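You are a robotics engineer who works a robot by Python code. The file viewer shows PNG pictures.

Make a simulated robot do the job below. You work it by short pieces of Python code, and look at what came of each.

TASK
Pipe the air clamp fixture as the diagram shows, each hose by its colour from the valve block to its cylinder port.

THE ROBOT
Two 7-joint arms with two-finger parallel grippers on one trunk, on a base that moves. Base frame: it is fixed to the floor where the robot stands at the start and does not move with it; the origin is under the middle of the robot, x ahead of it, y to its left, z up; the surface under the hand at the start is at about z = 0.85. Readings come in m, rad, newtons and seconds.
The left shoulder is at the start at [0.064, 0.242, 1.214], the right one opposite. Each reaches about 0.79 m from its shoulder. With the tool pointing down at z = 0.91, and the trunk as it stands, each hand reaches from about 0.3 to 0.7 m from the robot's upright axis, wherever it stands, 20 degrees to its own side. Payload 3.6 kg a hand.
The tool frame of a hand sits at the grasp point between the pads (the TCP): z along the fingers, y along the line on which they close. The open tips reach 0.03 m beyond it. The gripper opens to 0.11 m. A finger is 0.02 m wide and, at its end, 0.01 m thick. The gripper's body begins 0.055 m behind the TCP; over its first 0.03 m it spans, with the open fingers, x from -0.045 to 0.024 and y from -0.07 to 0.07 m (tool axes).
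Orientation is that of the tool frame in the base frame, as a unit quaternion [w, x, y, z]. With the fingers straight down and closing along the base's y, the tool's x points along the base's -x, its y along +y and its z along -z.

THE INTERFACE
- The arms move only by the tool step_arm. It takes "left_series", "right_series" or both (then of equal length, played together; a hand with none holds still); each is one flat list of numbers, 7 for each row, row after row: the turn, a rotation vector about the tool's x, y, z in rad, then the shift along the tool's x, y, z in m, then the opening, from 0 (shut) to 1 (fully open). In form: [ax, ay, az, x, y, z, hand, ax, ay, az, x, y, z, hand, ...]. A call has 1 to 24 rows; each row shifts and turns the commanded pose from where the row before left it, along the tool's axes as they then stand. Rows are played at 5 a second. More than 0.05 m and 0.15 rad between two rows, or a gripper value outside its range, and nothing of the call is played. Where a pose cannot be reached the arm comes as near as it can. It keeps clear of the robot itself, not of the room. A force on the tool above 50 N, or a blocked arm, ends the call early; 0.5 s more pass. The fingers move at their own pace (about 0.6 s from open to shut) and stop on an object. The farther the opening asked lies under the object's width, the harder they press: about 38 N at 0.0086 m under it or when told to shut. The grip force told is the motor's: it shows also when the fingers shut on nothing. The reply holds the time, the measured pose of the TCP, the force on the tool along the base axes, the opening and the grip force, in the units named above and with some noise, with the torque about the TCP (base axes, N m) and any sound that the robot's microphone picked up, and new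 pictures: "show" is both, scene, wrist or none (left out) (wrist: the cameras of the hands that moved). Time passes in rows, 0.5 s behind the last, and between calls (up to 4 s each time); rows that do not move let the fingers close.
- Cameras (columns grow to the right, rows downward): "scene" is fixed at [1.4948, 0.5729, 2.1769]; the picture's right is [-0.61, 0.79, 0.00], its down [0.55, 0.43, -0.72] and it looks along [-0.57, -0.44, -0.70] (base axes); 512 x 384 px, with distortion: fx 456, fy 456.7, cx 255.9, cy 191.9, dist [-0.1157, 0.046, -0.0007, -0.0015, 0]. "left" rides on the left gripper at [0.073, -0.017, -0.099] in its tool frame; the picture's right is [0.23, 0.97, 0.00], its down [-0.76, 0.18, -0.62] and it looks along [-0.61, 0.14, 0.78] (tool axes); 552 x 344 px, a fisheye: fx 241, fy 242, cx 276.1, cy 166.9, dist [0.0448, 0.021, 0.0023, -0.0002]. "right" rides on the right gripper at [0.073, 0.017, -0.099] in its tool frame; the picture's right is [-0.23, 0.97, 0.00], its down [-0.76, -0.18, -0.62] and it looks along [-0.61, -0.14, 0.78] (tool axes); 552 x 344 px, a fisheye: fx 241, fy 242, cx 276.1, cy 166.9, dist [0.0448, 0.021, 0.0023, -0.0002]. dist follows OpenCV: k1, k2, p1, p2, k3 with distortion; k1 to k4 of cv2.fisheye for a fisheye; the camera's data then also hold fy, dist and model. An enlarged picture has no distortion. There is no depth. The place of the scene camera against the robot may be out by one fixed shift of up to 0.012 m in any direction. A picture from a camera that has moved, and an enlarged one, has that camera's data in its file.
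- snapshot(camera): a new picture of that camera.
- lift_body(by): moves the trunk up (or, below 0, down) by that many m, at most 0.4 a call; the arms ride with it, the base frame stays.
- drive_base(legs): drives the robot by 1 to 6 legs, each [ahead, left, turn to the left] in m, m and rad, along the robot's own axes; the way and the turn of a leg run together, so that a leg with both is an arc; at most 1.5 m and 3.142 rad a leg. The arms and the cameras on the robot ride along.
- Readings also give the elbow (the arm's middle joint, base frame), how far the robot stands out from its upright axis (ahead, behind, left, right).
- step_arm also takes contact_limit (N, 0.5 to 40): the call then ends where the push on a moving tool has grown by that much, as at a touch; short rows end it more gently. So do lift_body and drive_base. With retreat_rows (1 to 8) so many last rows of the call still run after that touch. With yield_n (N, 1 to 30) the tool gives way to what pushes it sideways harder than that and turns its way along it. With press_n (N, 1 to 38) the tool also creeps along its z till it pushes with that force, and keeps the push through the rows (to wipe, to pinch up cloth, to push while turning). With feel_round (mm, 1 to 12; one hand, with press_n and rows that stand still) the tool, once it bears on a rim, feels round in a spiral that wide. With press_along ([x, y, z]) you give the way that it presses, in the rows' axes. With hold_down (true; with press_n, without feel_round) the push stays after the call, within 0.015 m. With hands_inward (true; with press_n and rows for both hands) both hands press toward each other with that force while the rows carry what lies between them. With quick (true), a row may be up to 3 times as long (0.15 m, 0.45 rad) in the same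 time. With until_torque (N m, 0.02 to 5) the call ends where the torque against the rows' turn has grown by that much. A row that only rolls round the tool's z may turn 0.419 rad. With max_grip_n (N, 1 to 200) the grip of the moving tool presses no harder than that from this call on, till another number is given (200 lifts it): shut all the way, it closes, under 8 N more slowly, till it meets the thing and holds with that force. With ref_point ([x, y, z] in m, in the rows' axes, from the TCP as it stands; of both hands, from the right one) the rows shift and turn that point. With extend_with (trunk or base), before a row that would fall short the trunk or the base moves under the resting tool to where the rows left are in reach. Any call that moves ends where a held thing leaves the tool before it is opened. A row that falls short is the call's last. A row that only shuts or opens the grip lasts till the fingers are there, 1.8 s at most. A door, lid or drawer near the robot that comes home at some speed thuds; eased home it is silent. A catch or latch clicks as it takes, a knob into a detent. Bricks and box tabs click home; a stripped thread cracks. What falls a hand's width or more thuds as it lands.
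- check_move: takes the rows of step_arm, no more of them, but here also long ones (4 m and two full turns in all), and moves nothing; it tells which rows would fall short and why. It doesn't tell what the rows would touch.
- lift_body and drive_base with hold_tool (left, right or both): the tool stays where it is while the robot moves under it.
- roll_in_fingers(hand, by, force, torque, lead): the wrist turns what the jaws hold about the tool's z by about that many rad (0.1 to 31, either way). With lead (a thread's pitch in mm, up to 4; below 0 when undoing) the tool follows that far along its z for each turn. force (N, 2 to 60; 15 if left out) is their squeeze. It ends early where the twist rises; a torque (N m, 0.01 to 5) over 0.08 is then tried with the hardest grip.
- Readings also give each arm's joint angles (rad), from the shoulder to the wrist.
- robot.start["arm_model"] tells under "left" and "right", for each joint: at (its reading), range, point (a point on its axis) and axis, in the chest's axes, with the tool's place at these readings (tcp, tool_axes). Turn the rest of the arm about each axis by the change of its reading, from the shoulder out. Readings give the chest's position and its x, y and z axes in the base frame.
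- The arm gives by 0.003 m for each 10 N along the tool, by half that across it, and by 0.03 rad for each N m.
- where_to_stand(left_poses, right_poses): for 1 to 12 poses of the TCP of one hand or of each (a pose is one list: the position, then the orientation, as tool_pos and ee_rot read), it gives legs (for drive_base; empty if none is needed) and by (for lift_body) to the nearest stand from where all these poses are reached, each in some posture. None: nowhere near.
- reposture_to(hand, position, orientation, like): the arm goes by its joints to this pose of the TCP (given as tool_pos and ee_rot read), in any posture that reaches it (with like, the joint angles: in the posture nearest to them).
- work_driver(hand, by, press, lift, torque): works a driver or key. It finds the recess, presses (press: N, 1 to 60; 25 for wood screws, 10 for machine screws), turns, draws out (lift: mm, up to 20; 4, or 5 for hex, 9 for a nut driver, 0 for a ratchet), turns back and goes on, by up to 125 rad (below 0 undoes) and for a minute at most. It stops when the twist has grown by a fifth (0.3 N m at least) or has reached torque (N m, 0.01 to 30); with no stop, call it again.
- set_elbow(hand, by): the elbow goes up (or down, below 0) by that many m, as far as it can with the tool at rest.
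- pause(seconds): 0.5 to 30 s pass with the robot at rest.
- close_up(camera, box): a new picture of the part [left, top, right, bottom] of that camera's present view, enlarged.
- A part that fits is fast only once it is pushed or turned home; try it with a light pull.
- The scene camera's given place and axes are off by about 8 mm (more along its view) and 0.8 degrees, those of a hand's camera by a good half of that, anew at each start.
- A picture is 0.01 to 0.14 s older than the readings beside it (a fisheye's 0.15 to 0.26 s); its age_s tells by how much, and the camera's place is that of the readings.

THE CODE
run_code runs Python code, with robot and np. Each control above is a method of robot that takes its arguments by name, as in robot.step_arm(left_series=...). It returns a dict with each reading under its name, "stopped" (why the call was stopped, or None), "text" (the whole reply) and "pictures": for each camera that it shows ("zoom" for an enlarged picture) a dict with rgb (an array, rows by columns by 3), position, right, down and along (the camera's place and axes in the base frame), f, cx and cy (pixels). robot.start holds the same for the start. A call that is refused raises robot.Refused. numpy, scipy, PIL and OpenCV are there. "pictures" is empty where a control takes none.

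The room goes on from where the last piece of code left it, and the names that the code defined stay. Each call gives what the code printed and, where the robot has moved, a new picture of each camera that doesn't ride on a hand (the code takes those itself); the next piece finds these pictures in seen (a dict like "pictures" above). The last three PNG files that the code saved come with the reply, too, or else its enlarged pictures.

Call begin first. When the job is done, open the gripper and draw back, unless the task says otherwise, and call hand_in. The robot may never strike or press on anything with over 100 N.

Request:
begin()

```text
The code runs in /workdir/runs/start0.
clock: 0.0
left_tool_pos: [0.4115, 0.0057, 1.2253]
left_ee_rot: [0.0, -0.002, 1.0, -0.001]
left_contact_force: [-0.1, -1.2, 0.5]
left_torque: [0.0, 0.0, -0.01]
left_gripper_width: 0.11
left_gripper_force: 0.0
left_joint angles: [2.299, 0.213, -1.674, 1.571, 2.803, -1.962, 1.979]
left_elbow: [0.3239, 0.28, 1.3887]
right_tool_pos: [0.3543, -0.3142, 1.2196]
right_ee_rot: [0.0, -0.001, 1.0, -0.001]
right_contact_force: [-0.1, 0.8, -0.3]
right_torque: [-0.01, 0.0, -0.01]
right_gripper_width: 0.1098
right_gripper_force: 0.0
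right_joint angles: [0.028, 2.283, 0.421, 2.072, 2.861, -1.747, 1.183]
right_elbow: [0.1075, -0.4706, 1.4244]
trunk travel left (down, up): [-0.329, 0.434]
robot x, y, heading: [0.0001, -0.0034, 0.003]
stands out: [0.469, 0.27, 0.339, 0.549]
chest position: [0.0449, -0.0, 1.2153]
chest axes: [[0.9924, 0.0, -0.1227], [0.0, 1.0, 0.0001], [0.1227, -0.0001, 0.9924]]
at 0 s; pictures: scene
```

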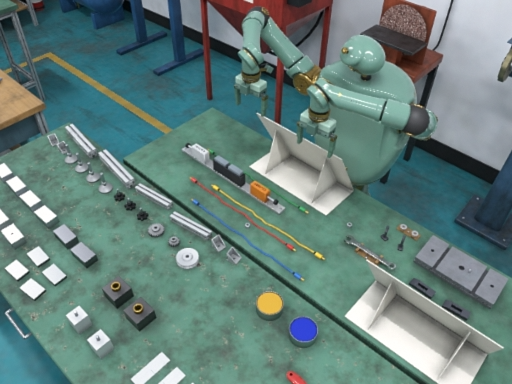

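```python
from PIL import Image
import cv2
def save(p,name):
    Image.fromarray(np.asarray(p['rgb']).astype(np.uint8)).save(name)
r=robot.close_up(camera='scene',box=[170,110,360,290]); save(r['pictures']['zoom'],'a.png')
print(r['text'])
print({k:v for k,v in r['pictures']['zoom'].items() if k!='rgb'})
r=robot.snapshot(camera='left'); save(r['pictures']['left'],'b.png')
print({k:v for k,v in r['pictures']['left'].items() if k!='rgb'})
r=robot.snapshot(camera='right'); save(r['pictures']['right'],'c.png')
print({k:v for k,v in r['pictures']['right'].items() if k!='rgb'})
print(robot.start.keys())
print(robot.start['arm_model'])
```

```text
2.11 times; it has an f, cx and cy of its own
{'position': array([1.4948, 0.5729, 2.1769]), 'right': array([-0.6142,  0.7892,  0.    ]), 'down': array([ 0.5508,  0.4286, -0.7162]), 'along': array([-0.5652, -0.4399, -0.6979]), 'f': 963.3, 'cx': 236.0, 'cy': 174.4, 'age_s': 0.125}
{'position': array([ 0.338 , -0.012 ,  1.3232]), 'right': array([-2.281e-01,  9.736e-01, -3.000e-04]), 'down': array([0.7616, 0.1787, 0.6229]), 'along': array([ 0.6065,  0.1419, -0.7823]), 'f': 241.0, 'cx': 276.1, 'cy': 166.9, 'fy': 242.0, 'dist': array([ 0.0448,  0.021 ,  0.0023, -0.0002]), 'model': 'fisheye', 'age_s': 0.221}
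{'position': array([ 0.2803, -0.2976,  1.3184]), 'right': array([ 0.2267,  0.9739, -0.0013]), 'down': array([ 0.7614, -0.1763,  0.6238]), 'along': array([ 0.6074, -0.1423, -0.7816]), 'f': 241.0, 'cx': 276.1, 'cy': 166.9, 'fy': 242.0, 'dist': array([ 0.0448,  0.021 ,  0.0023, -0.0002]), 'model': 'fisheye', 'age_s': 0.222}
dict_keys(['stopped', 'text', 'clock', 'left_tool_pos', 'left_ee_rot', 'left_contact_force', 'left_torque', 'left_gripper_width', 'left_gripper_force', 'left_joint angles', 'left_elbow', 'right_tool_pos', 'right_ee_rot', 'right_contact_force', 'right_torque', 'right_gripper_width', 'right_gripper_force', 'right_joint angles', 'right_elbow', 'trunk travel left (down, up)', 'robot x, y, heading', 'stands out', 'chest position', 'chest axes', 'pictures', 'arm_model'])
{'left': {'at': [2.29895, 0.2138, -1.67325, 1.5708, 2.8023, -1.96158, 1.9792], 'range': [[-1.15192, 2.96706], [-0.40143, 2.56563], [-2.56563, 2.56563], [0.03491, 2.51327], [-2.86234, 2.86234], [-2.86234, 2.86234], [-3.00197, 3.00197]], 'point': [[0.0194, 0.1739, 0.0002], [0.0194, 0.2419, 0.0002], [0.0877, 0.2617, 0.0611], [0.2535, 0.2797, 0.2051], [0.2955, 0.1963, 0.23], [0.3397, 0.006, 0.2426], [0.3465, 0.0059, 0.188]], 'axis': [[0.0, -1.0, 0.0001], [-0.6659, 0.0001, 0.7461], [-0.7291, -0.2122, -0.6507], [0.6462, 0.0998, -0.7566], [-0.2255, 0.9721, -0.0643], [-0.8506, 0.3435, 0.3981], [-0.1233, 0.0006, 0.9924]], 'slides': [False, False, False, False, False, False, False], 'tcp': [0.3631, 0.0058, 0.054], 'tool_axes': [[-0.9924, -0.0009, -0.1233], [-0.0008, 1.0, -0.0007], [0.1233, -0.0006, -0.9924]]}, 'right': {'at': [0.02862, 2.28324, 0.42097, 2.07171, 2.8599, -1.74777, 1.18281], 'range': [[-1.15192, 2.96706], [-0.40143, 2.56563], [-2.56563, 2.56563], [0.03491, 2.51327], [-2.86234, 2.86234], [-2.86234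, 2.86234], [-3.00197, 3.00197]], 'point': [[0.0194, -0.1735, 0.0002], [0.0194, -0.2415, 0.0002], [0.0176, -0.3124, 0.0614], [0.0398, -0.4698, 0.2139], [0.1258, -0.4303, 0.2336], [0.2828, -0.3133, 0.2298], [0.2896, -0.3133, 0.1752]], 'axis': [[0.0, -1.0, 0.0001], [-0.9996, 0.0, -0.0291], [-0.0191, -0.7567, 0.6535], [-0.4286, 0.5967, 0.6784], [0.8015, 0.5977, -0.0194], [0.8578, -0.3262, -0.3972], [0.1235, -0.0002, -0.9923]], 'slides': [False, False, False, False, False, False, False], 'tcp': [0.3063, -0.3133, 0.0412], 'tool_axes': [[-0.9924, -0.0018, -0.1235], [-0.0017, 1.0, -0.0004], [0.1235, -0.0002, -0.9923]]}}
at 0 s; pictures: a.png, b.png, c.png
```

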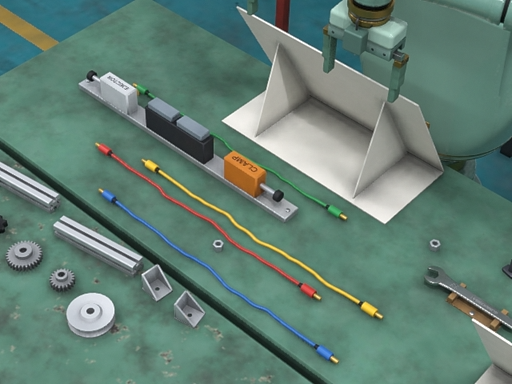

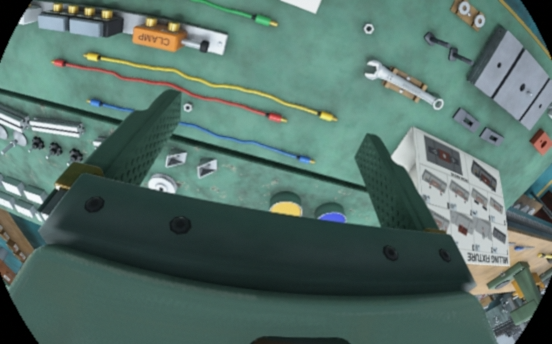

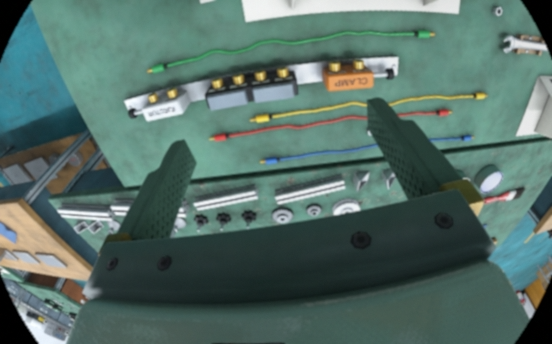

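```python
from scipy.spatial.transform import Rotation as Rot
np.set_printoptions(precision=4,suppress=True,linewidth=160)
def q2R(q): return Rot.from_quat([q[1],q[2],q[3],q[0]]).as_matrix()
def R2q(R):
    q=Rot.from_matrix(R).as_quat(); return [q[3],q[0],q[1],q[2]]
def ray(p,u,v):
    f=p['f']; fy=p.get('fy',f)
    if 'dist' in p and p.get('dist') is not None and len(p['dist'])>0:
        K=np.array([[f,0,p['cx']],[0,fy,p['cy']],[0,0,1.]])
        if p.get('model')=='fisheye':
            xd=(u-p['cx'])/f; yd=(v-p['cy'])/fy; td=np.hypot(xd,yd); t=td; k=p['dist']
            for _ in range(30):
                t=td/(1+k[0]*t**2+k[1]*t**4+k[2]*t**6+k[3]*t**8)
            s=np.sin(t)/max(td,1e-9); c=np.array([xd*s,yd*s,np.cos(t)])
        else:
            xy=cv2.undistortPoints(np.array([[[u,v]]],float),K,np.array(p['dist'],float))[0,0]; c=np.array([xy[0],xy[1],1])
    else: c=np.array([(u-p['cx'])/f,(v-p['cy'])/fy,1])
    d=c[0]*np.array(p['right'])+c[1]*np.array(p['down'])+c[2]*np.array(p['along'])
    return np.array(p['position']),d/np.linalg.norm(d)
def onz(p,u,v,z):
    o,d=ray(p,u,v); return o+d*(z-o[2])/d[2]
def proj(p,X):
    X=np.array(X,float)-p['position']; c=np.array([X@p['right'],X@p['down'],X@p['along']])
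    f=p['f']; fy=p.get('fy',f)
    if p.get('model')=='fisheye':
        r=np.hypot(c[0],c[1]); t=np.arctan2(r,c[2]); k=p['dist']; td=t*(1+k[0]*t**2+k[1]*t**4+k[2]*t**6+k[3]*t**8)
        return np.array([p['cx']+f*td*c[0]/r,p['cy']+fy*td*c[1]/r])
    x,y=c[0]/c[2],c[1]/c[2]
    if p.get('dist') is not None:
        k=p['dist']; r2=x*x+y*y; s=1+k[0]*r2+k[1]*r2*r2
        x,y=x*s+2*k[2]*x*y+k[3]*(r2+2*x*x), y*s+k[2]*(r2+2*y*y)+2*k[3]*x*y
    return np.array([p['cx']+f*x,p['cy']+fy*y])
def tri(obs):
    A=np.zeros((3,3));b=np.zeros(3);rs=[]
    for p,u,v in obs:
        o,d=ray(p,u,v); M=np.eye(3)-np.outer(d,d); A+=M;b+=M@o; rs.append((o,M))
    X=np.linalg.solve(A,b); return X,[round(float(np.linalg.norm(M@(X-o))),4) for o,M in rs]
def zoom(cam,box,name=None):
    p=robot.close_up(camera=cam,box=[int(b) for b in box])['pictures']['zoom']
    if name: save(p,name)
    return p
def snap(cam,name=None):
    p=robot.snapshot(camera=cam)['pictures'][cam]
    if name: save(p,name)
    return p
S0=robot.start['pictures']['scene']
for n,(u,v) in dict(card_a=(249,165),card_b=(326,215),card_c=(353,191),plate_a=(181,149),plate_b=(281,213),red1=(192,179),red2=(294,249),yel1=(212,186),yel2=(323,258),bl1=(192,200),bl2=(303,279),gr1=(208,149),gr2=(307,212)).items():
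    print(n,onz(S0,u,v,0.85))
z1=zoom('right',[110,30,290,150],'a.png')
z2=zoom('right',[280,10,460,130],'b.png')
z3=zoom('scene',[235,100,365,220],'c.png')
```

```text
card_a [ 0.3042 -0.3926  0.85  ]
card_b [0.3527 0.0374 0.85  ]
card_c [0.1653 0.0554 0.85  ]
plate_a [ 0.4089 -0.7117  0.85  ]
plate_b [ 0.4537 -0.1107  0.85  ]
red1 [ 0.5264 -0.5291  0.85  ]
red2 [0.5724 0.0339 0.85  ]
yel1 [ 0.506  -0.4319  0.85  ]
yel2 [0.5421 0.1417 0.85  ]
bl1 [ 0.6187 -0.4411  0.85  ]
bl2 [0.6634 0.1351 0.85  ]
gr1 [ 0.3323 -0.6125  0.85  ]
gr2 [ 0.3855 -0.0316  0.85  ]
at 0 s; pictures: a.png, b.png, c.png
```

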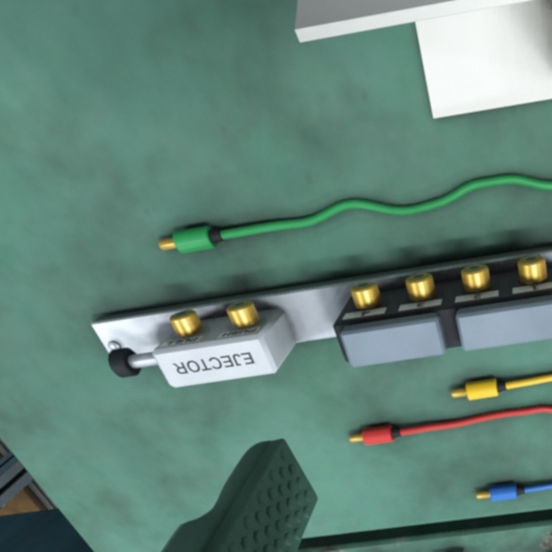

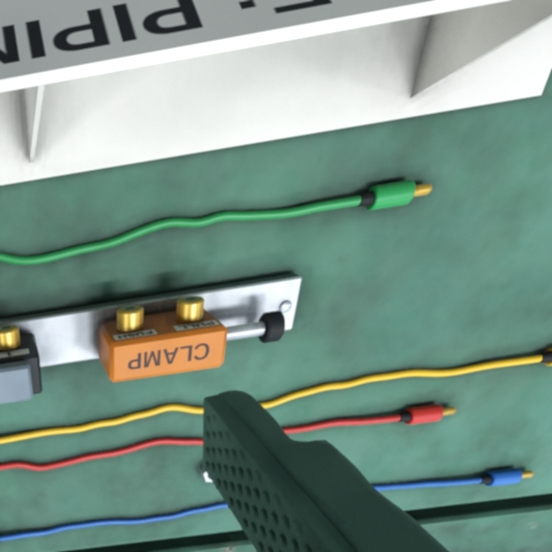

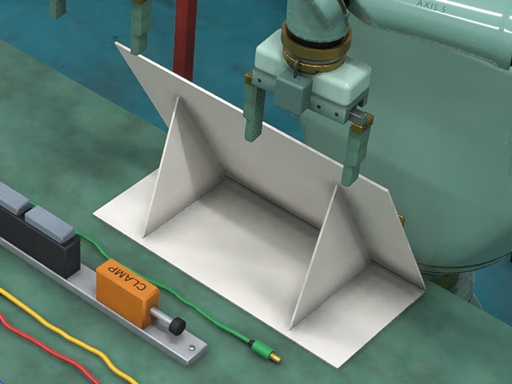

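```python
ST=dict(robot.start)
GR={'left':1.0,'right':1.0}
def upd(r):
    for k,v in r.items():
        if k not in('pictures','text'): ST[k]=v
    return r
def pose(h): return np.array(ST[h+'_tool_pos'],float),q2R(ST[h+'_ee_rot'])
def mkrows(p0,R0,p1,R1,g,step=0.03,ang=0.1,nmin=1):
    rv=Rot.from_matrix(R0.T@R1).as_rotvec()
    n=max(nmin,int(np.ceil(np.linalg.norm(p1-p0)/step)),int(np.ceil(np.linalg.norm(rv)/ang)))
    rows=[];Rp=R0
    for i in range(n):
        rows.append(list(rv/n)+list(Rp.T@((p1-p0)/n))+[g]); Rp=Rp@Rot.from_rotvec(rv/n).as_matrix()
    return rows
def flat(rows): return [float(x) for r in rows for x in r]
def brief(h):
    p,R=pose(h)
    print(h,'pos',p,'z',R[:,2].round(3),'y',R[:,1].round(3),'F',ST[h+'_contact_force'],'T',ST[h+'_torque'],'w',ST[h+'_gripper_width'],'gf',ST[h+'_gripper_force'],'stop',ST['stopped'],'t',ST['clock'])
def extra(r):
    L=[l for l in r['text'].split('\n') if not any(l.startswith(k) for k in ['clock','left_','right_','trunk travel','robot x','stands out','chest '])]
    L=[l for l in L if l.strip()]
    if L: print('   >>',' | '.join(L))
def play(h,rows,quiet=False,**kw):
    for i in range(0,len(rows),24):
        r=upd(robot.step_arm(**{h+'_series':flat(rows[i:i+24])},**kw))
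        extra(r)
        if r['stopped']: break
    GR[h]=rows[-1][6]
    if not quiet: brief(h)
    return r
def go(h,p1=None,R1=None,g=None,step=0.03,ang=0.1,quiet=False,**kw):
    p0,R0=pose(h)
    p1=p0 if p1 is None else np.array(p1,float); R1=R0 if R1 is None else R1
    g=GR[h] if g is None else g
    return play(h,mkrows(p0,R0,p1,R1,g,step,ang),quiet,**kw)
def chk(h,wps):
    p0,R0=pose(h); rows=[]
    for p1,R1 in wps:
        p1=np.array(p1,float)
        rows+=[list(Rot.from_matrix(R0.T@R1).as_rotvec())+list(R0.T@(p1-p0))+[GR[h]]]; p0,R0=p1,R1
    r=robot.check_move(**{h+'_series':flat(rows)}); print(r['text']); return r
RD=np.array([[-1,0,0],[0,1,0],[0,0,-1.]])
def Rz(d): return Rot.from_euler('z',d,degrees=True).as_matrix()
def Ry(d): return Rot.from_euler('y',d,degrees=True).as_matrix()
def Rx(d): return Rot.from_euler('x',d,degrees=True).as_matrix()
A=onz(z3,93,214,.85);B=onz(z3,338,367,.85);C=onz(z3,426,289,.85)
print(A,B,C)
u=(B-A)/np.linalg.norm(B-A)
for P,px in((A,(114,42)),(B,(388,189))):
    o,d=ray(z3,*px); t=((P-o)@u)/(d@u); print(o+t*d)
chk('right',[([0.25,-0.30,1.28],RD)])
chk('right',[([0.2,-0.30,1.25],Ry(20)@RD)])
```

```text
[ 0.312 -0.385  0.85 ] [0.3513 0.0377 0.85  ] [0.1597 0.0555 0.85  ]
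[ 0.2693 -0.381   1.1149]
[0.3036 0.0421 1.1108]
right hand would fall short: row 1 (row 1: joint 5 at its end (1 is at the shoulder); short by 0.117 m and 0.0 rad; another posture of the arm reaches the last pose; with extend_with the robot looks for a place from which the rows are in reach)
right hand would fall short: row 1 (row 1: joint 5 at its end (1 is at the shoulder); short by 0.155 m and 0.349 rad; another posture of the arm reaches the last pose; with extend_with the robot looks for a place from which the rows are in reach)
at 0 s; pictures: scene
```

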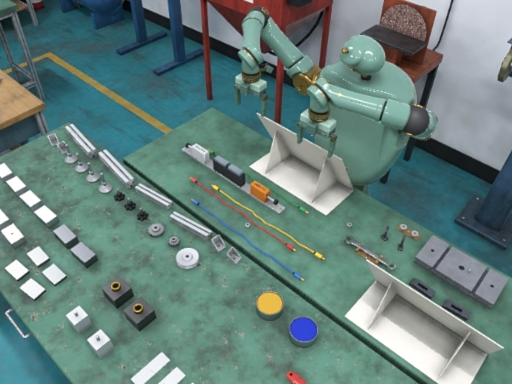

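```python
z4=zoom('scene',[330,0,512,200],'a.png')
z5=zoom('scene',[340,130,512,290],'b.png')
for n,(u,v,z) in dict(leg=(408,160,0),wall=(460,165,0),blue=(456,220,0),redleg=(278,118,0),redleg2=(209,98,0),tabtop=(443,55,0.75)).items(): print(n,onz(S0,u,v,z))
for px in [(213,108),(128,156),(512,290),(355,190),(512,384),(440,384)]: print(px,onz(S0,*px,0.85))
```

```text
leg [-1.2366 -0.1102  0.    ]
wall [-1.4315  0.2287  0.    ]
blue [-0.868  0.403  0.   ]
redleg [-1.067  -1.1901  0.    ]
redleg2 [-0.9423 -1.8422  0.    ]
tabtop [-1.4821 -0.14    0.75  ]
(213, 108) [ 0.067 -0.819  0.85 ]
(128, 156) [ 0.5942 -0.8697  0.85  ]
(512, 290) [0.2557 0.7562 0.85  ]
(355, 190) [0.1547 0.0592 0.85  ]
(512, 384) [0.6002 0.8586 0.85  ]
(440, 384) [0.7307 0.6771 0.85  ]
at 0 s; pictures: a.png, b.png
```

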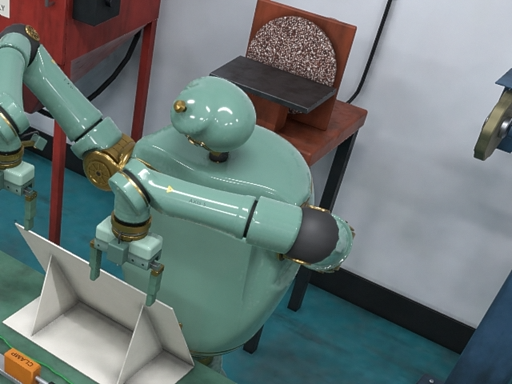

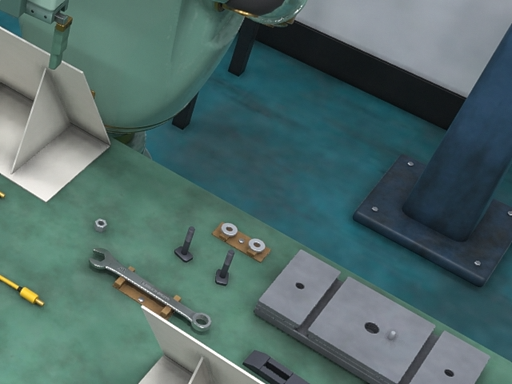

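```python
r=upd(robot.drive_base(legs=[[-0.28,0,0]])); print(r['text'])
pl=snap('left','a.png'); pr=snap('right','b.png')
```

```text
clock: 2.0
left_tool_pos: [0.1324, 0.0048, 1.2233]
left_ee_rot: [-0.001, -0.002, 1.0, -0.001]
left_contact_force: [0.8, 0.1, -1.0]
left_torque: [-0.03, 0.01, -0.01]
left_gripper_width: 0.11
left_gripper_force: 0.1
left_joint angles: [2.299, 0.213, -1.674, 1.571, 2.803, -1.962, 1.979]
left_elbow: [0.0423, 0.2759, 1.3901]
right_tool_pos: [0.0736, -0.3139, 1.2185]
right_ee_rot: [-0.001, -0.001, 1.0, -0.001]
right_contact_force: [-0.3, 0.6, -0.1]
right_torque: [-0.03, 0.02, -0.01]
right_gripper_width: 0.1098
right_gripper_force: 0.0
right_joint angles: [0.03, 2.283, 0.421, 2.072, 2.861, -1.749, 1.183]
right_elbow: [-0.1684, -0.4691, 1.4228]
trunk travel left (down, up): [-0.329, 0.434]
robot x, y, heading: [-0.2805, 0.003, -0.005]
stands out: [0.47, 0.294, 0.339, 0.549]
chest position: [-0.2352, 0.0001, 1.2151]
chest axes: [[0.9923, 0.0, -0.124], [0.0, 1.0, 0.0002], [0.124, -0.0002, 0.9923]]
at 2 s; pictures: scene, a.png, b.png
```

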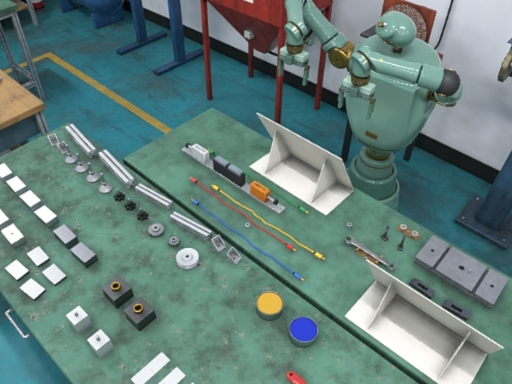

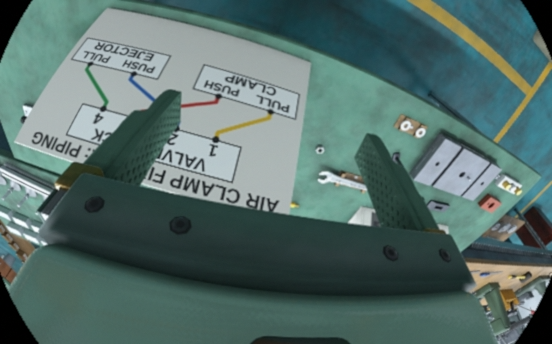

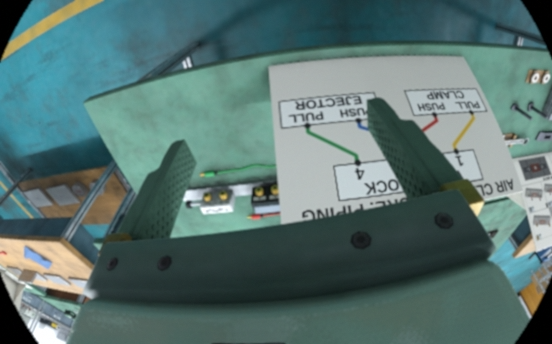

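```python
chk('left',[([0.15,-0.11,1.26],Ry(-20)@RD)])
go('left',[0.15,-0.11,1.26],Ry(-20)@RD)
pl=snap('left','a.png')
zz=zoom('left',[120,0,400,220]); Image.fromarray(zz['rgb'][::-1,::-1]).save('b.png')
```

```text
every row is in reach
   >> left joints allow a turn about the tool's z of: [5.585, -1.222]
left pos [ 0.1488 -0.1114  1.2643] z [ 0.337 -0.001 -0.941] y [0.004 1.    0.001] F [-0.8, -0.4, -0.1] T [-0.02, -0.01, -0.01] w 0.11 gf 0.1 stop None t 4.2
at 4 s; pictures: scene, a.png, b.png
```

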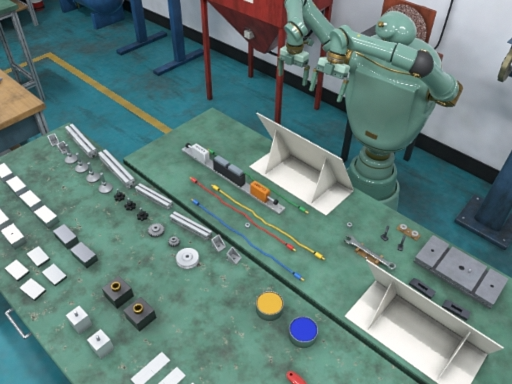

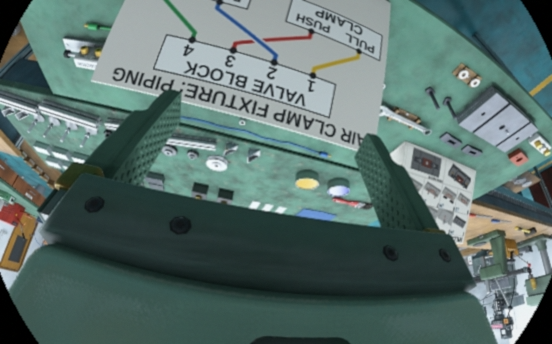

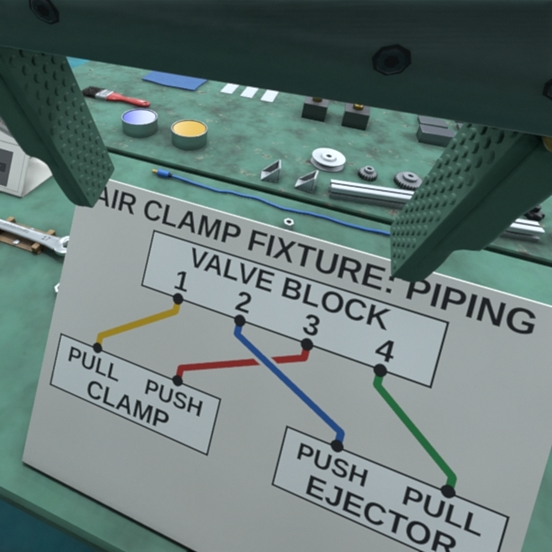

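```python
chk('right',[([0.15,-0.52,1.22],RD),([0.30,-0.55,1.08],RD)])
go('right',[0.15,-0.52,1.22],RD)
go('right',[0.30,-0.55,1.08],RD)
print(ST['right_joint angles'],ST['right_elbow'])
p1=snap('right','a.png')
```

```text
right hand would fall short: row 2 (row 2: joint 1, 5 at its end (1 is at the shoulder); short by 0.007 m and 0.0 rad; another posture of the arm reaches the last pose; with extend_with the robot looks for a place from which the rows are in reach)
   >> right joints allow a turn about the tool's z of: [2.443, -4.189]
right pos [ 0.1515 -0.5183  1.2203] z [ 0.  0. -1.] y [-0.002  1.     0.   ] F [0.1, 0.7, -0.8] T [-0.02, -0.04, -0.03] w 0.1098 gf 0.0 stop None t 6.4
   >> right hand out of reach, approached as far as the arm can: row 7 (row 7: joint 1, 5 at its end (1 is at the shoulder); short by 0.008 m and 0.0 rad) | right joints allow a turn about the tool's z of: [2.793, -3.142]
right pos [ 0.2923 -0.5514  1.0835] z [ 0.    -0.002 -1.   ] y [-0.002  1.    -0.002] F [0.6, -0.7, 0.4] T [0.02, 0.03, 0.01] w 0.1098 gf 0.0 stop None t 8.3
[-1.182, 2.463, 0.763, 0.389, 2.833, -1.871, 0.208] [0.0341, -0.4197, 1.2643]
at 8 s; pictures: scene, a.png
```

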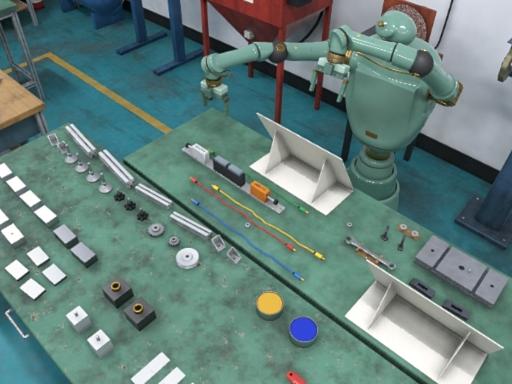

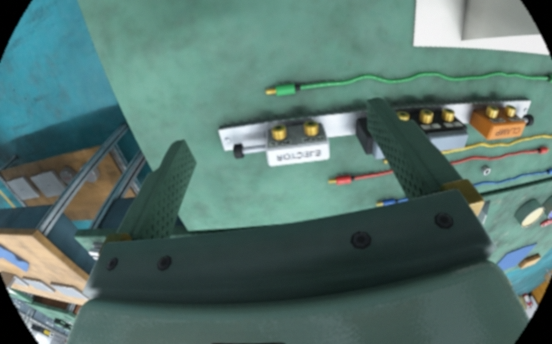

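```python
def zoomr(cam,box,name):
    p=zoom(cam,box); Image.fromarray(np.ascontiguousarray(p['rgb'][::-1,::-1])).save(name); return p
za=zoom('right',[250,75,345,170],'a.png')
zb=zoom('right',[370,70,480,180],'b.png')
zc=zoom('right',[450,70,545,165],'c.png')
```

```text
at 8 s; pictures: a.png, b.png, c.png
```

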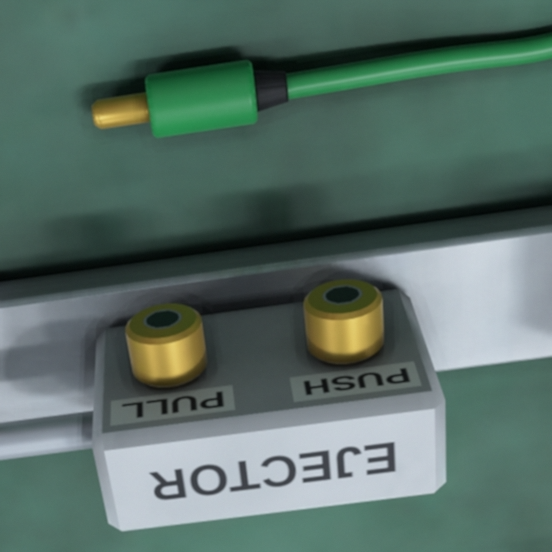

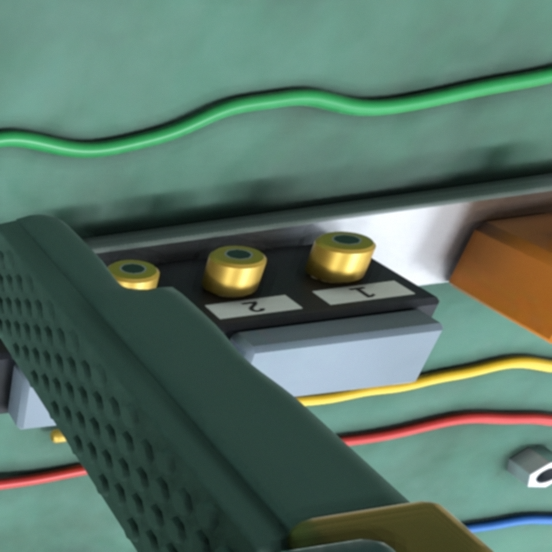

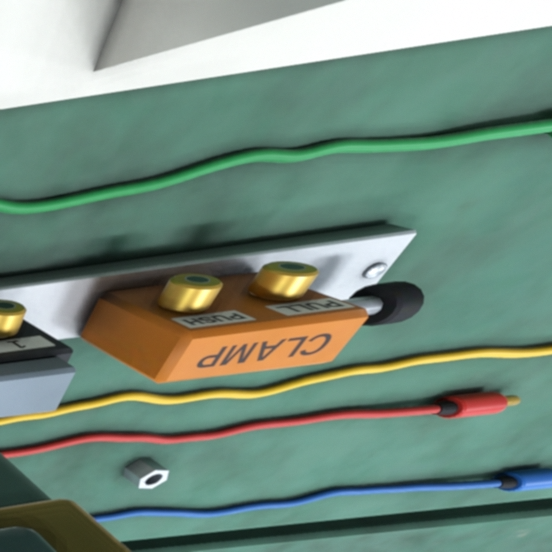

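```python
print('EPull',tri([(za,161,318),(z1,184,316)]))
print('EPush',tri([(za,342,295),(z1,241,307)]))
print('V1',tri([(zb,348,240),(z1,532,262),(z2,7,329)]))
print('V2',tri([(zb,240,254),(z1,474,269)]))
print('V3',tri([(zb,136,269),(z1,419,278)]))
print('CPush',tri([(zc,197,279),(z2,130,310)]))
print('CPull',tri([(zc,293,267),(z2,190,300)]))
print('g tipR',tri([(za,93,114),(z1,160,244)]))
for n,px in dict(rib1_foot=(146,236),rib2_foot=(292,329)).items(): print(n,onz(z3,*px,0.853))
for P,px in ((onz(z3,146,236,.853),(179,97)),(onz(z3,292,329,.853),(336,184))):
    o,d=ray(z3,*px); t=((P-o)@u)/(d@u); print('rib top',o+t*d)
for i in range(4):
    p=snap('right'); print(p['position'],p['along'])
AM=robot.start['arm_model']
def chest():
    return np.array(ST['chest position']),np.array(ST['chest axes']).T
def fk(h,q,ch=None):
    m=AM[h]; cp,cR=ch or chest()
    R=np.eye(3);t=np.zeros(3);pts=[];axs=[]
    for i in range(7):
        pt=np.array(m['point'][i]);ax=np.array(m['axis'][i]);ax=ax/np.linalg.norm(ax)
        pts.append(cp+cR@(R@pt+t)); axs.append(cR@R@ax)
        Ri=Rot.from_rotvec(ax*(q[i]-m['at'][i])).as_matrix()
        t=t+R@(pt-Ri@pt); R=R@Ri
    return cp+cR@(R@np.array(m['tcp'])+t),cR@R@np.array(m['tool_axes']).T,np.array(pts),np.array(axs)
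for h in('left','right'):
    p,R,pts,_=fk(h,ST[h+'_joint angles']); print(p,pose(h)[0]); print(R-pose(h)[1]); print(pts)
```

```text
EPull (array([ 0.3768, -0.5701,  0.8965]), [0.0008, 0.0008])
EPush (array([ 0.3802, -0.5257,  0.8971]), [0.0007, 0.0007])
V1 (array([ 0.3973, -0.313 ,  0.8967]), [0.001, 0.001, 0.0])
V2 (array([ 0.3927, -0.3534,  0.8981]), [0.0006, 0.0006])
V3 (array([ 0.3896, -0.3926,  0.8988]), [0.0006, 0.0006])
CPush (array([ 0.4044, -0.2206,  0.8952]), [0.0008, 0.0008])
CPull (array([ 0.4075, -0.1774,  0.896 ]), [0.0005, 0.0005])
g tipR (array([ 0.333 , -0.5768,  0.8667]), [0.0003, 0.0003])
rib1_foot [ 0.3059 -0.2971  0.853 ]
rib2_foot [ 0.3333 -0.0425  0.853 ]
Traceback (most recent call last):
  File "code9", line 12, in <module>
    o,d=ray(z3,*px); t=((P-o)@u)/(d@u); print('rib top',o+t*d)
                        ~~~~~^~
ValueError: matmul: Input operand 1 does not have enough dimensions (has 0, gufunc core with signature (n?,k),(k,m?)->(n?,m?) requires 1)
at 8 s; pictures: none, as the robot has not moved
```

```python
cu=(B-A)/np.linalg.norm(B-A)
for P,px in ((onz(z3,146,236,.853),(179,97)),(onz(z3,292,329,.853),(336,184))):
    o,d=ray(z3,*px); t=((P-o)@cu)/(d@cu); print('rib top',o+t*d)
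for i in range(4):
    p=snap('right'); print(p['position'],p['along'])
AM=robot.start['arm_model']
def chest():
    return np.array(ST['chest position']),np.array(ST['chest axes']).T
def fk(h,q,ch=None):
    m=AM[h]; cp,cR=ch or chest()
    R=np.eye(3);t=np.zeros(3);pts=[];axs=[]
    for i in range(7):
        pt=np.array(m['point'][i]);ax=np.array(m['axis'][i]);ax=ax/np.linalg.norm(ax)
        pts.append(cp+cR@(R@pt+t)); axs.append(cR@R@ax)
        Ri=Rot.from_rotvec(ax*(q[i]-m['at'][i])).as_matrix()
        t=t+R@(pt-Ri@pt); R=R@Ri
    return cp+cR@(R@np.array(m['tcp'])+t),cR@R@np.array(m['tool_axes']).T,np.array(pts),np.array(axs)
for h in('left','right'):
    p,R,pts,_=fk(h,ST[h+'_joint angles']); print(p,pose(h)[0]); print(R-pose(h)[1]); print(pts)
print(robot.snapshot(camera='right').keys())
```

```text
rib top [ 0.2474 -0.2917  1.0558]
rib top [ 0.2769 -0.0372  1.0599]
[ 0.2186 -0.5361  1.1839] [ 0.6073 -0.1414 -0.7818]
[ 0.2186 -0.5361  1.1839] [ 0.6073 -0.1414 -0.7818]
[ 0.2186 -0.5361  1.1839] [ 0.6073 -0.1414 -0.7818]
[ 0.2186 -0.5361  1.1839] [ 0.6073 -0.1414 -0.7818]
[ 0.1478 -0.1109  1.2639] [ 0.1487 -0.1113  1.2645]
[[-0.0008  0.0001 -0.0023]
 [ 0.0005 -0.      0.0013]
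 [ 0.0023  0.0014 -0.0008]]
[[-0.2181  0.1741  1.2166]
 [-0.2181  0.2421  1.2166]
 [-0.1474  0.2287  1.2765]
 [ 0.0156  0.1687  1.4121]
 [ 0.0519  0.0821  1.4349]
 [ 0.0835 -0.1109  1.4428]
 [ 0.1021 -0.1109  1.391 ]]
[ 0.2922 -0.5512  1.0836] [ 0.2923 -0.5514  1.0835]
[[-0.      0.0006 -0.0004]
 [ 0.0005  0.      0.0036]
 [ 0.0004  0.0036  0.0001]]
[[-0.2182 -0.1733  1.2165]
 [-0.2182 -0.2413  1.2165]
 [-0.1479 -0.3001  1.2359]
 [ 0.0338 -0.4215  1.2641]
 [ 0.1109 -0.4777  1.2794]
 [ 0.2922 -0.5515  1.2737]
 [ 0.2922 -0.5515  1.2187]]
dict_keys(['stopped', 'text', 'taken', 'pictures'])
at 8 s; pictures: none, as the robot has not moved
```

```python
go('right',[0.15,-0.50,1.22],RD)
go('left',[0.16,0.15,1.22],RD)
r=upd(robot.lift_body(by=0.25)); print(r['text'])
```

```text
>> right joints allow a turn about the tool's z of: [2.443, -4.363]
right pos [ 0.1481 -0.4977  1.2179] z [ 0.004  0.002 -1.   ] y [0.006 1.    0.002] F [-0.1, -0.1, 0.5] T [-0.01, 0.03, -0.03] w 0.1098 gf 0.1 stop None t 10.1
   >> left joints allow a turn about the tool's z of: [5.061, -1.571]
left pos [0.1593 0.1541 1.2195] z [ 0.01  -0.004 -1.   ] y [ 0.002  1.    -0.004] F [0.1, -0.4, -0.1] T [0.0, -0.01, -0.02] w 0.11 gf 0.1 stop None t 12.4
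clock: 15.8
left_tool_pos: [0.1592, 0.1511, 1.4662]
left_ee_rot: [0.005, 0.0, 1.0, -0.001]
left_contact_force: [0.0, 0.4, -0.4]
left_torque: [0.0, 0.02, 0.0]
left_gripper_width: 0.11
left_gripper_force: 0.1
left_joint angles: [2.241, 0.524, -1.904, 1.58, 2.754, -1.939, 1.595]
left_elbow: [-0.0279, 0.3734, 1.6351]
right_tool_pos: [0.1517, -0.5003, 1.4678]
right_ee_rot: [0.0, 0.003, 1.0, 0.001]
right_contact_force: [-0.7, -0.3, 0.3]
right_torque: [0.0, -0.02, -0.02]
right_gripper_width: 0.1098
right_gripper_force: 0.0
right_joint angles: [-0.454, 2.297, 0.325, 1.255, 2.859, -1.89, 0.581]
right_elbow: [-0.1343, -0.4686, 1.6471]
trunk travel left (down, up): [-0.579, 0.184]
robot x, y, heading: [-0.2801, 0.003, -0.005]
stands out: [0.492, 0.294, 0.448, 0.57]
chest position: [-0.2769, -0.0006, 1.4664]
chest axes: [[0.9999, 0.0, -0.0101], [0.0, 1.0, 0.0001], [0.0101, -0.0001, 0.9999]]
at 16 s; pictures: scene
```

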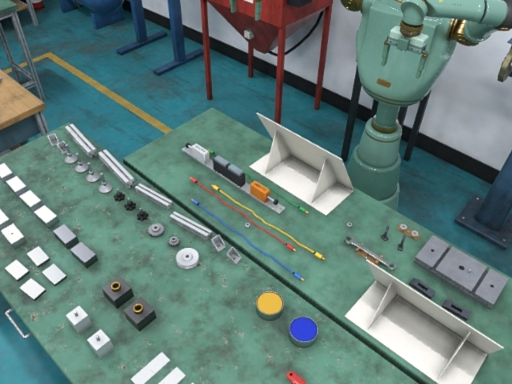

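```python
from scipy.optimize import least_squares
YAW=-4.5
def chest_at(bx,by,hd,z):
    s=np.clip((z-1.215)/(1.466-1.215),-1,1.0)
    cx=0.045+s*(0.003-0.045); pit=0.123+s*(0.01-0.123)
    return np.array([bx,by,0])+Rz(hd)@np.array([cx,0,z]),Rz(hd)@Ry(np.degrees(pit))
def ik(h,p,R,ch,q0,w=1e-3):
    rg=np.array(AM[h]['range']); lo=rg[:,0]+0.03;hi=rg[:,1]-0.03
    def f(q):
        P,Rr,_,_=fk(h,q,ch)
        return np.r_[P-p,0.3*Rot.from_matrix(R.T@Rr).as_rotvec(),w*(q-q0)]
    s=least_squares(f,np.clip(q0,lo+1e-3,hi-1e-3),bounds=(lo,hi),max_nfev=40)
    return s.x,np.linalg.norm(s.fun[:6])
# card as point cloud
cT0=np.array([0.269,-0.381,1.115]);cT1=np.array([0.306,0.042,1.115]);cB0=np.array([0.12,-0.367,0.855]);cB1=np.array([0.16,0.055,0.855])
def mkcard():
    P=[]
    for a in np.linspace(0,1,30):
        for b in np.linspace(0,1,20): P.append((cT0*(1-a)+cT1*a)*b+(cB0*(1-a)+cB1*a)*(1-b))
    for f,t in (([0.306,-0.297,0.855],[0.247,-0.292,1.056]),([0.333,-0.0425,0.855],[0.277,-0.037,1.06])):
        for b in np.linspace(0,1,20): P.append(np.array(f)*b+np.array(t)*(1-b))
    return np.array(P)
CARD=mkcard()
def segd(P,a,b):
    d=b-a; t=np.clip(((P-a)@d)/(d@d),0,1); return np.linalg.norm(P-(a+t[:,None]*d),axis=1).min()
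def clear(h,q,ch=None):
    P,R,pts,_=fk(h,q,ch)
    return min(segd(CARD,pts[1],pts[3]),segd(CARD,pts[3],pts[5]),segd(CARD,pts[5],P-0.1*R[:,2]))
def margin(h,q):
    rg=np.array(AM[h]['range']); return np.minimum(q-rg[:,0],rg[:,1]-q).min()
rng=np.random.default_rng(0)
def sols(h,p,R,ch,n=14):
    rg=np.array(AM[h]['range']);out=[]
    for i in range(n):
        q,e=ik(h,np.array(p,float),R,ch,rng.uniform(rg[:,0],rg[:,1]))
        if e<0.002: out.append(q)
    return out
import time
t0=time.time()
ch=chest_at(-0.03,-0.25,YAW,1.40)
for h,p,yw in [('left',[0.37,-0.177,0.897],0),('right',[0.36,-0.313,0.897],0)]:
    print(h,p)
    for q in sols(h,p,Rz(YAW+yw)@RD,ch):
        print(q.round(2),'clr %.3f'%clear(h,q,ch),'m %.2f'%margin(h,q),'elb',fk(h,q,ch)[2][3].round(2))
print(time.time()-t0)
for h in('left','right'):
    pts=fk(h,ST[h+'_joint angles'])[2]; print(np.linalg.norm(pts[1]-pts[3]),np.linalg.norm(pts[3]-pts[5]))
```

```text
left [0.37, -0.177, 0.897]
[ 0.25 -0.07 -0.37  1.4   2.5   1.99  2.87] clr 0.005 m 0.14 elb [ 0.11 -0.05  1.1 ]
[ 1.01  0.38 -1.76  1.4  -2.47  1.32 -2.31] clr 0.046 m 0.39 elb [0.27 0.06 1.23]
[ 1.18  0.33 -2.02  1.4  -2.26  1.12 -2.15] clr 0.061 m 0.54 elb [0.3  0.04 1.26]
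[ 1.35  0.22 -2.32  1.4  -1.99  0.88 -2.  ] clr 0.071 m 0.25 elb [0.32 0.01 1.3 ]
[ 0.68  0.35 -1.23  1.41  1.23 -1.65  1.48] clr 0.008 m 0.76 elb [0.22 0.06 1.16]
right [0.36, -0.313, 0.897]
[ 0.43 -0.02 -0.76  1.25  0.86 -1.89  1.32] clr 0.002 m 0.38 elb [ 0.12 -0.48  1.12]
[ 0.25 -0.37 -0.2   1.25  0.28 -1.87  0.89] clr 0.002 m 0.03 elb [ 0.08 -0.38  1.12]
[ 0.25 -0.37 -0.2   1.25  2.23  1.87  2.83] clr 0.002 m 0.03 elb [ 0.08 -0.38  1.12]
[ 0.25 -0.37 -0.2   1.25  2.23  1.87  2.83] clr 0.002 m 0.03 elb [ 0.08 -0.38  1.12]
[ 0.5   0.05 -0.9   1.25  0.97 -1.84  1.4 ] clr 0.012 m 0.45 elb [ 0.14 -0.5   1.13]
[ 0.38 -0.08 -0.63  1.25  0.75 -1.91  1.25] clr 0.006 m 0.32 elb [ 0.11 -0.46  1.12]
4.406738519668579
0.3133816120396437 0.2893875955178903
0.31336930721774514 0.2894580590690172
at 16 s; pictures: none, as the robot has not moved
```

```python
def fam(h,p,R,ch,seeds):
    out=[]
    for q0 in seeds:
        q,e=ik(h,np.array(p,float),R,ch,np.array(q0))
        if e<0.002: out.append(q)
    return out
def ik_elb(h,p,R,ch,q0,up=1.0):
    rg=np.array(AM[h]['range']); lo=rg[:,0]+0.15;hi=rg[:,1]-0.15
    def f(q):
        P,Rr,pts,_=fk(h,q,ch)
        return np.r_[P-p,0.3*Rot.from_matrix(R.T@Rr).as_rotvec(),0.01*(pts[3][2]-2.0)*up,1e-4*(q-q0)]
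    s=least_squares(f,np.clip(q0,lo+1e-3,hi-1e-3),bounds=(lo,hi),max_nfev=60)
    return s.x,np.linalg.norm(s.fun[:6])
seedsL=[[1.35,0.22,-2.32,1.4,-1.99,0.88,-2.],[1.35,0.22,-2.32,1.4,2.2,-1,1.5],[-0.5,2.0,0.5,1.3,2.5,-1,0.5],[-0.5,2.0,0.5,1.3,-1.2,1,-2.5]]
for bx,cz in [(-0.03,1.3),(-0.03,1.4),(-0.03,1.48),(-0.08,1.4)]:
    ch=chest_at(bx,-0.28,YAW,cz)
    print('---',bx,cz)
    for h,p in [('left',[0.37,-0.177,0.919]),('right',[0.36,-0.313,0.919]),('right',[0.345,-0.57,0.919])]:
        for s in seedsL:
            q,e=ik_elb(h,np.array(p),Rz(YAW)@RD,ch,np.array(s))
            if e<0.003: print(h,p[1],q.round(2),'clr %.3f'%clear(h,q,ch),'m %.2f'%margin(h,q),'elb',fk(h,q,ch)[2][3].round(2))
```

```text
--- -0.03 1.3
left -0.177 [ 1.79  0.35 -2.42  1.87 -1.93  0.9  -1.87] clr 0.080 m 0.15 elb [0.35 0.02 1.32]
left -0.177 [ 1.79  0.35 -2.42  1.87  1.69 -0.9   1.75] clr 0.080 m 0.15 elb [0.34 0.02 1.32]
right -0.313 [ 1.8  -0.09 -2.42  1.61 -1.61  0.83 -1.81] clr 0.083 m 0.15 elb [ 0.31 -0.5   1.32]
right -0.313 [ 1.8  -0.09 -2.42  1.61  1.97 -0.83  1.77] clr 0.083 m 0.15 elb [ 0.31 -0.5   1.32]
right -0.57 [ 1.78  0.76 -2.42  1.91 -2.02  0.97 -2.22] clr 0.204 m 0.15 elb [ 0.23 -0.74  1.31]
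right -0.57 [ 1.78  0.76 -2.42  1.91  1.64 -0.97  1.44] clr 0.204 m 0.15 elb [ 0.23 -0.74  1.31]
--- -0.03 1.4
left -0.177 [ 1.47  0.27 -2.42  1.53 -1.95  0.8  -1.95] clr 0.079 m 0.15 elb [ 0.33 -0.    1.33]
left -0.177 [ 1.47  0.27 -2.42  1.53  1.61 -0.8   1.62] clr 0.079 m 0.15 elb [ 0.33 -0.    1.33]
right -0.313 [ 1.43 -0.1  -2.42  1.26 -1.72  0.85 -1.95] clr 0.080 m 0.15 elb [ 0.29 -0.5   1.32]
right -0.313 [ 1.43 -0.1  -2.42  1.26  1.86 -0.85  1.64] clr 0.080 m 0.15 elb [ 0.29 -0.5   1.32]
right -0.57 [ 1.47  0.6  -2.42  1.57 -1.96  0.76 -2.22] clr 0.204 m 0.15 elb [ 0.23 -0.7   1.34]
right -0.57 [ 1.47  0.6  -2.42  1.57  1.58 -0.76  1.32] clr 0.204 m 0.15 elb [ 0.23 -0.7   1.34]
--- -0.03 1.48
left -0.177 [ 1.21  0.17 -2.42  1.16 -1.82  0.71 -2.13] clr 0.076 m 0.15 elb [ 0.29 -0.03  1.35]
left -0.177 [ 1.21  0.17 -2.42  1.16  1.69 -0.71  1.38] clr 0.076 m 0.15 elb [ 0.29 -0.03  1.35]
right -0.313 [ 1.11 -0.19 -2.42  0.8  -1.64  0.84 -2.23] clr 0.073 m 0.15 elb [ 0.24 -0.47  1.32]
right -0.313 [ 1.11 -0.18 -2.42  0.8   1.94 -0.84  1.35] clr 0.073 m 0.15 elb [ 0.24 -0.47  1.32]
right -0.57 [ 1.22  0.45 -2.42  1.21 -1.75  0.62 -2.37] clr 0.204 m 0.15 elb [ 0.23 -0.66  1.36]
right -0.57 [ 1.22  0.45 -2.42  1.21  1.7  -0.62  1.09] clr 0.204 m 0.15 elb [ 0.23 -0.66  1.36]
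--- -0.08 1.4
left -0.177 [ 1.46  0.22 -2.42  1.31 -1.7   0.8  -2.22] clr 0.072 m 0.15 elb [ 0.28 -0.02  1.33]
left -0.177 [ 1.46  0.22 -2.42  1.32  1.85 -0.8   1.33] clr 0.072 m 0.15 elb [ 0.28 -0.02  1.33]
right -0.313 [ 1.38 -0.16 -2.42  0.98 -1.52  0.91 -2.26] clr 0.071 m 0.15 elb [ 0.23 -0.48  1.31]
right -0.313 [ 1.38 -0.16 -2.42  0.99  2.1  -0.91  1.36] clr 0.071 m 0.15 elb [ 0.23 -0.48  1.31]
right -0.57 [ 1.46  0.5  -2.42  1.35 -1.69  0.76 -2.46] clr 0.204 m 0.15 elb [ 0.2  -0.68  1.34]
right -0.57 [ 1.46  0.5  -2.42  1.35  1.84 -0.76  1.07] clr 0.204 m 0.15 elb [ 0.2  -0.68  1.34]
at 16 s; pictures: none, as the robot has not moved
```

```python
picks={'yel':([0.54,0.125,0.885],[0.505,-0.41,0.885]),'red':([0.57,0.015,0.885],[0.525,-0.51,0.885]),'blue':([0.66,0.115,0.885],[0.62,-0.42,0.885])}
fA=[1.6,0.4,-2.3,1.5,-1.9,0.9,-1.9]; fB=[1.6,0.4,-2.3,1.5,1.7,-0.9,1.7]
for n,(pl_,pr_) in picks.items():
    r=robot.where_to_stand(left_poses=[pl_+R2q(Rz(YAW+90)@RD)],right_poses=[pr_+R2q(Rz(YAW-90)@RD)]); print(n,r['text'])
    ch=chest_at(0.0,(pl_[1]+pr_[1])/2+0.04,YAW,1.25)
    for h,p,yw in(('left',pl_,90),('right',pr_,-90)):
        for s in(fA,fB):
            q,e=ik_elb(h,np.array(p),Rz(YAW+yw)@RD,ch,np.array(s))
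            print(h,'e %.3f'%e,q.round(2),'clr %.3f'%clear(h,q,ch),'elb',fk(h,q,ch)[2][3].round(2))
```

```text
yel legs: [[0.3, -0.075, 0.0]]
by: -0.2
left e 0.000 [ 1.81  0.55 -2.42  1.41 -1.53  0.97 -1.13] clr 0.216 elb [0.36 0.26 1.26]
left e 0.000 [ 1.81  0.55 -2.42  1.42  2.13 -0.97  2.53] clr 0.216 elb [0.36 0.26 1.26]
right e 0.000 [ 1.8   0.53 -2.42  1.38 -1.51  0.98 -1.16] clr 0.164 elb [ 0.31 -0.51  1.26]
right e 0.000 [ 1.8   0.53 -2.42  1.38  2.16 -0.98  2.51] clr 0.164 elb [ 0.31 -0.51  1.26]
red legs: [[0.3, -0.225, 0.0]]
by: -0.2
left e 0.000 [ 1.77  0.47 -2.42  1.24 -1.42  1.01 -1.27] clr 0.150 elb [0.37 0.13 1.25]
left e 0.000 [ 1.77  0.47 -2.42  1.24  2.26 -1.01  2.41] clr 0.150 elb [0.37 0.13 1.25]
right e 0.000 [ 1.78  0.47 -2.42  1.26 -1.43  1.   -1.24] clr 0.219 elb [ 0.32 -0.6   1.25]
right e 0.000 [ 1.78  0.47 -2.42  1.27  2.24 -1.    2.44] clr 0.219 elb [ 0.32 -0.6   1.25]
blue legs: None
by: None
left e 0.004 [ 1.45  0.14 -2.21  0.21 -1.36  1.43 -1.95] clr 0.102 elb [0.38 0.12 1.16]
left e 0.004 [ 1.45  0.14 -2.23  0.21  2.62 -1.43  2.01] clr 0.102 elb [0.38 0.12 1.16]
right e 0.005 [ 1.44  0.11 -2.17  0.2  -1.4   1.44 -1.92] clr 0.063 elb [ 0.34 -0.39  1.16]
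right e 0.005 [ 1.45  0.11 -2.21  0.21  2.59 -1.43  2.05] clr 0.063 elb [ 0.34 -0.39  1.16]
at 16 s; pictures: scene
```

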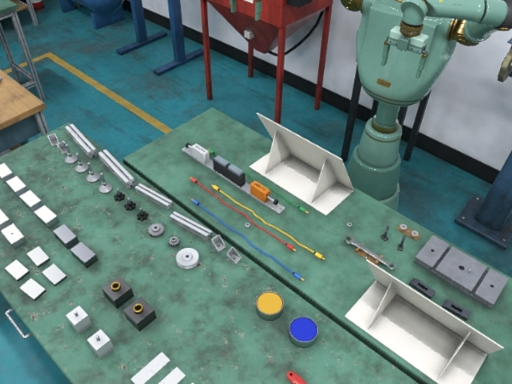

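```python
ch=chest()
for h,p in(('left',[0.16,0.24,1.33]),('right',[0.16,-0.30,1.33])):
    q,e=ik(h,np.array(p),RD,ch,np.array([2.0,0.6,-2.0,1.6,-1.9,1.6,-1.9])); print(h,q.round(2),e,fk(h,q,ch)[2][3])
    try:
        r=upd(robot.reposture_to(hand=h,position=p,orientation=R2q(RD),like=[float(x) for x in q])); extra(r); brief(h); print(ST[h+'_joint angles'],ST[h+'_elbow'])
    except robot.Refused as ex: print('refused',ex)
```

```text
left [ 2.06  0.79 -2.05  1.79 -1.76  1.65 -2.75] 4.936240038110794e-06 [-0.04    0.4441  1.5653]
left pos [0.1609 0.2403 1.3302] z [-0.002 -0.002 -1.   ] y [-0.002  1.    -0.002] F [-0.4, -0.4, 0.3] T [-0.01, -0.03, -0.01] w 0.11 gf 0.0 stop None t 21.3
[2.054, 0.791, -2.042, 1.792, -1.772, 1.66, -2.744] [-0.0418, 0.4442, 1.5624]
right [ 2.11  0.91 -2.12  1.77 -1.79  1.68 -2.9 ] 5.973498981490524e-06 [-0.0682 -0.4737  1.5599]
right pos [ 0.1599 -0.2988  1.3309] z [-0.     0.002 -1.   ] y [-0.002  1.     0.002] F [0.1, -0.7, -0.5] T [-0.01, -0.01, -0.01] w 0.1098 gf 0.1 stop None t 27.7
[2.107, 0.922, -2.1, 1.777, -1.799, 1.698, -2.911] [-0.0665, -0.4761, 1.5562]
at 28 s; pictures: scene
```

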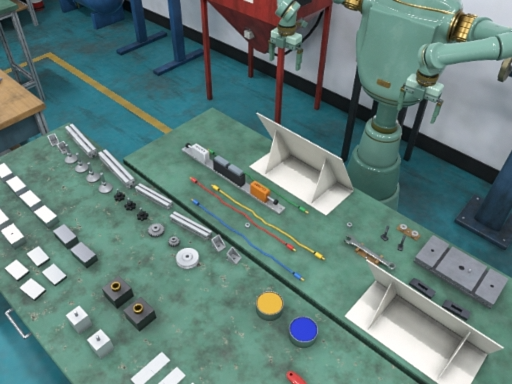

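```python
def drive_to(x,y,hd=YAW,**kw):
    X,Y,H=ST['robot x, y, heading']
    d=Rz(-np.degrees(H))@np.array([x-X,y-Y,0])
    r=upd(robot.drive_base(legs=[[float(d[0]),float(d[1]),float(np.radians(hd)-H)]],**kw)); extra(r)
    print('base',ST['robot x, y, heading'],ST['stopped']); return r
drive_to(-0.28,-0.28,0)
drive_to(-0.28,-0.28,YAW)
drive_to(-0.04,-0.30)
r=upd(robot.lift_body(by=-0.07)); extra(r)
brief('left');brief('right');print(chest())
pl=snap('left','a.png'); pr=snap('right','b.png')
```

```text
base [-0.2774, -0.2816, 0.013] None
base [-0.2807, -0.2805, -0.086] None
base [-0.0357, -0.2983, -0.084] None
left pos [ 0.4217 -0.0971  1.2609] z [-0.    -0.002 -1.   ] y [ 0.078  0.997 -0.002] F [0.9, 0.5, -0.6] T [-0.03, 0.0, 0.03] w 0.11 gf 0.0 stop None t 36.0
right pos [ 0.3787 -0.6342  1.2621] z [ 0.004  0.004 -1.   ] y [0.082 0.997 0.004] F [0.7, 0.3, 0.4] T [-0.01, -0.01, 0.02] w 0.1098 gf 0.1 stop None t 36.0
(array([-0.0264, -0.2995,  1.3918]), array([[ 0.9962,  0.083 ,  0.0256],
       [-0.083 ,  0.9965, -0.0021],
       [-0.0257,  0.    ,  0.9997]]))
at 36 s; pictures: scene, a.png, b.png
```

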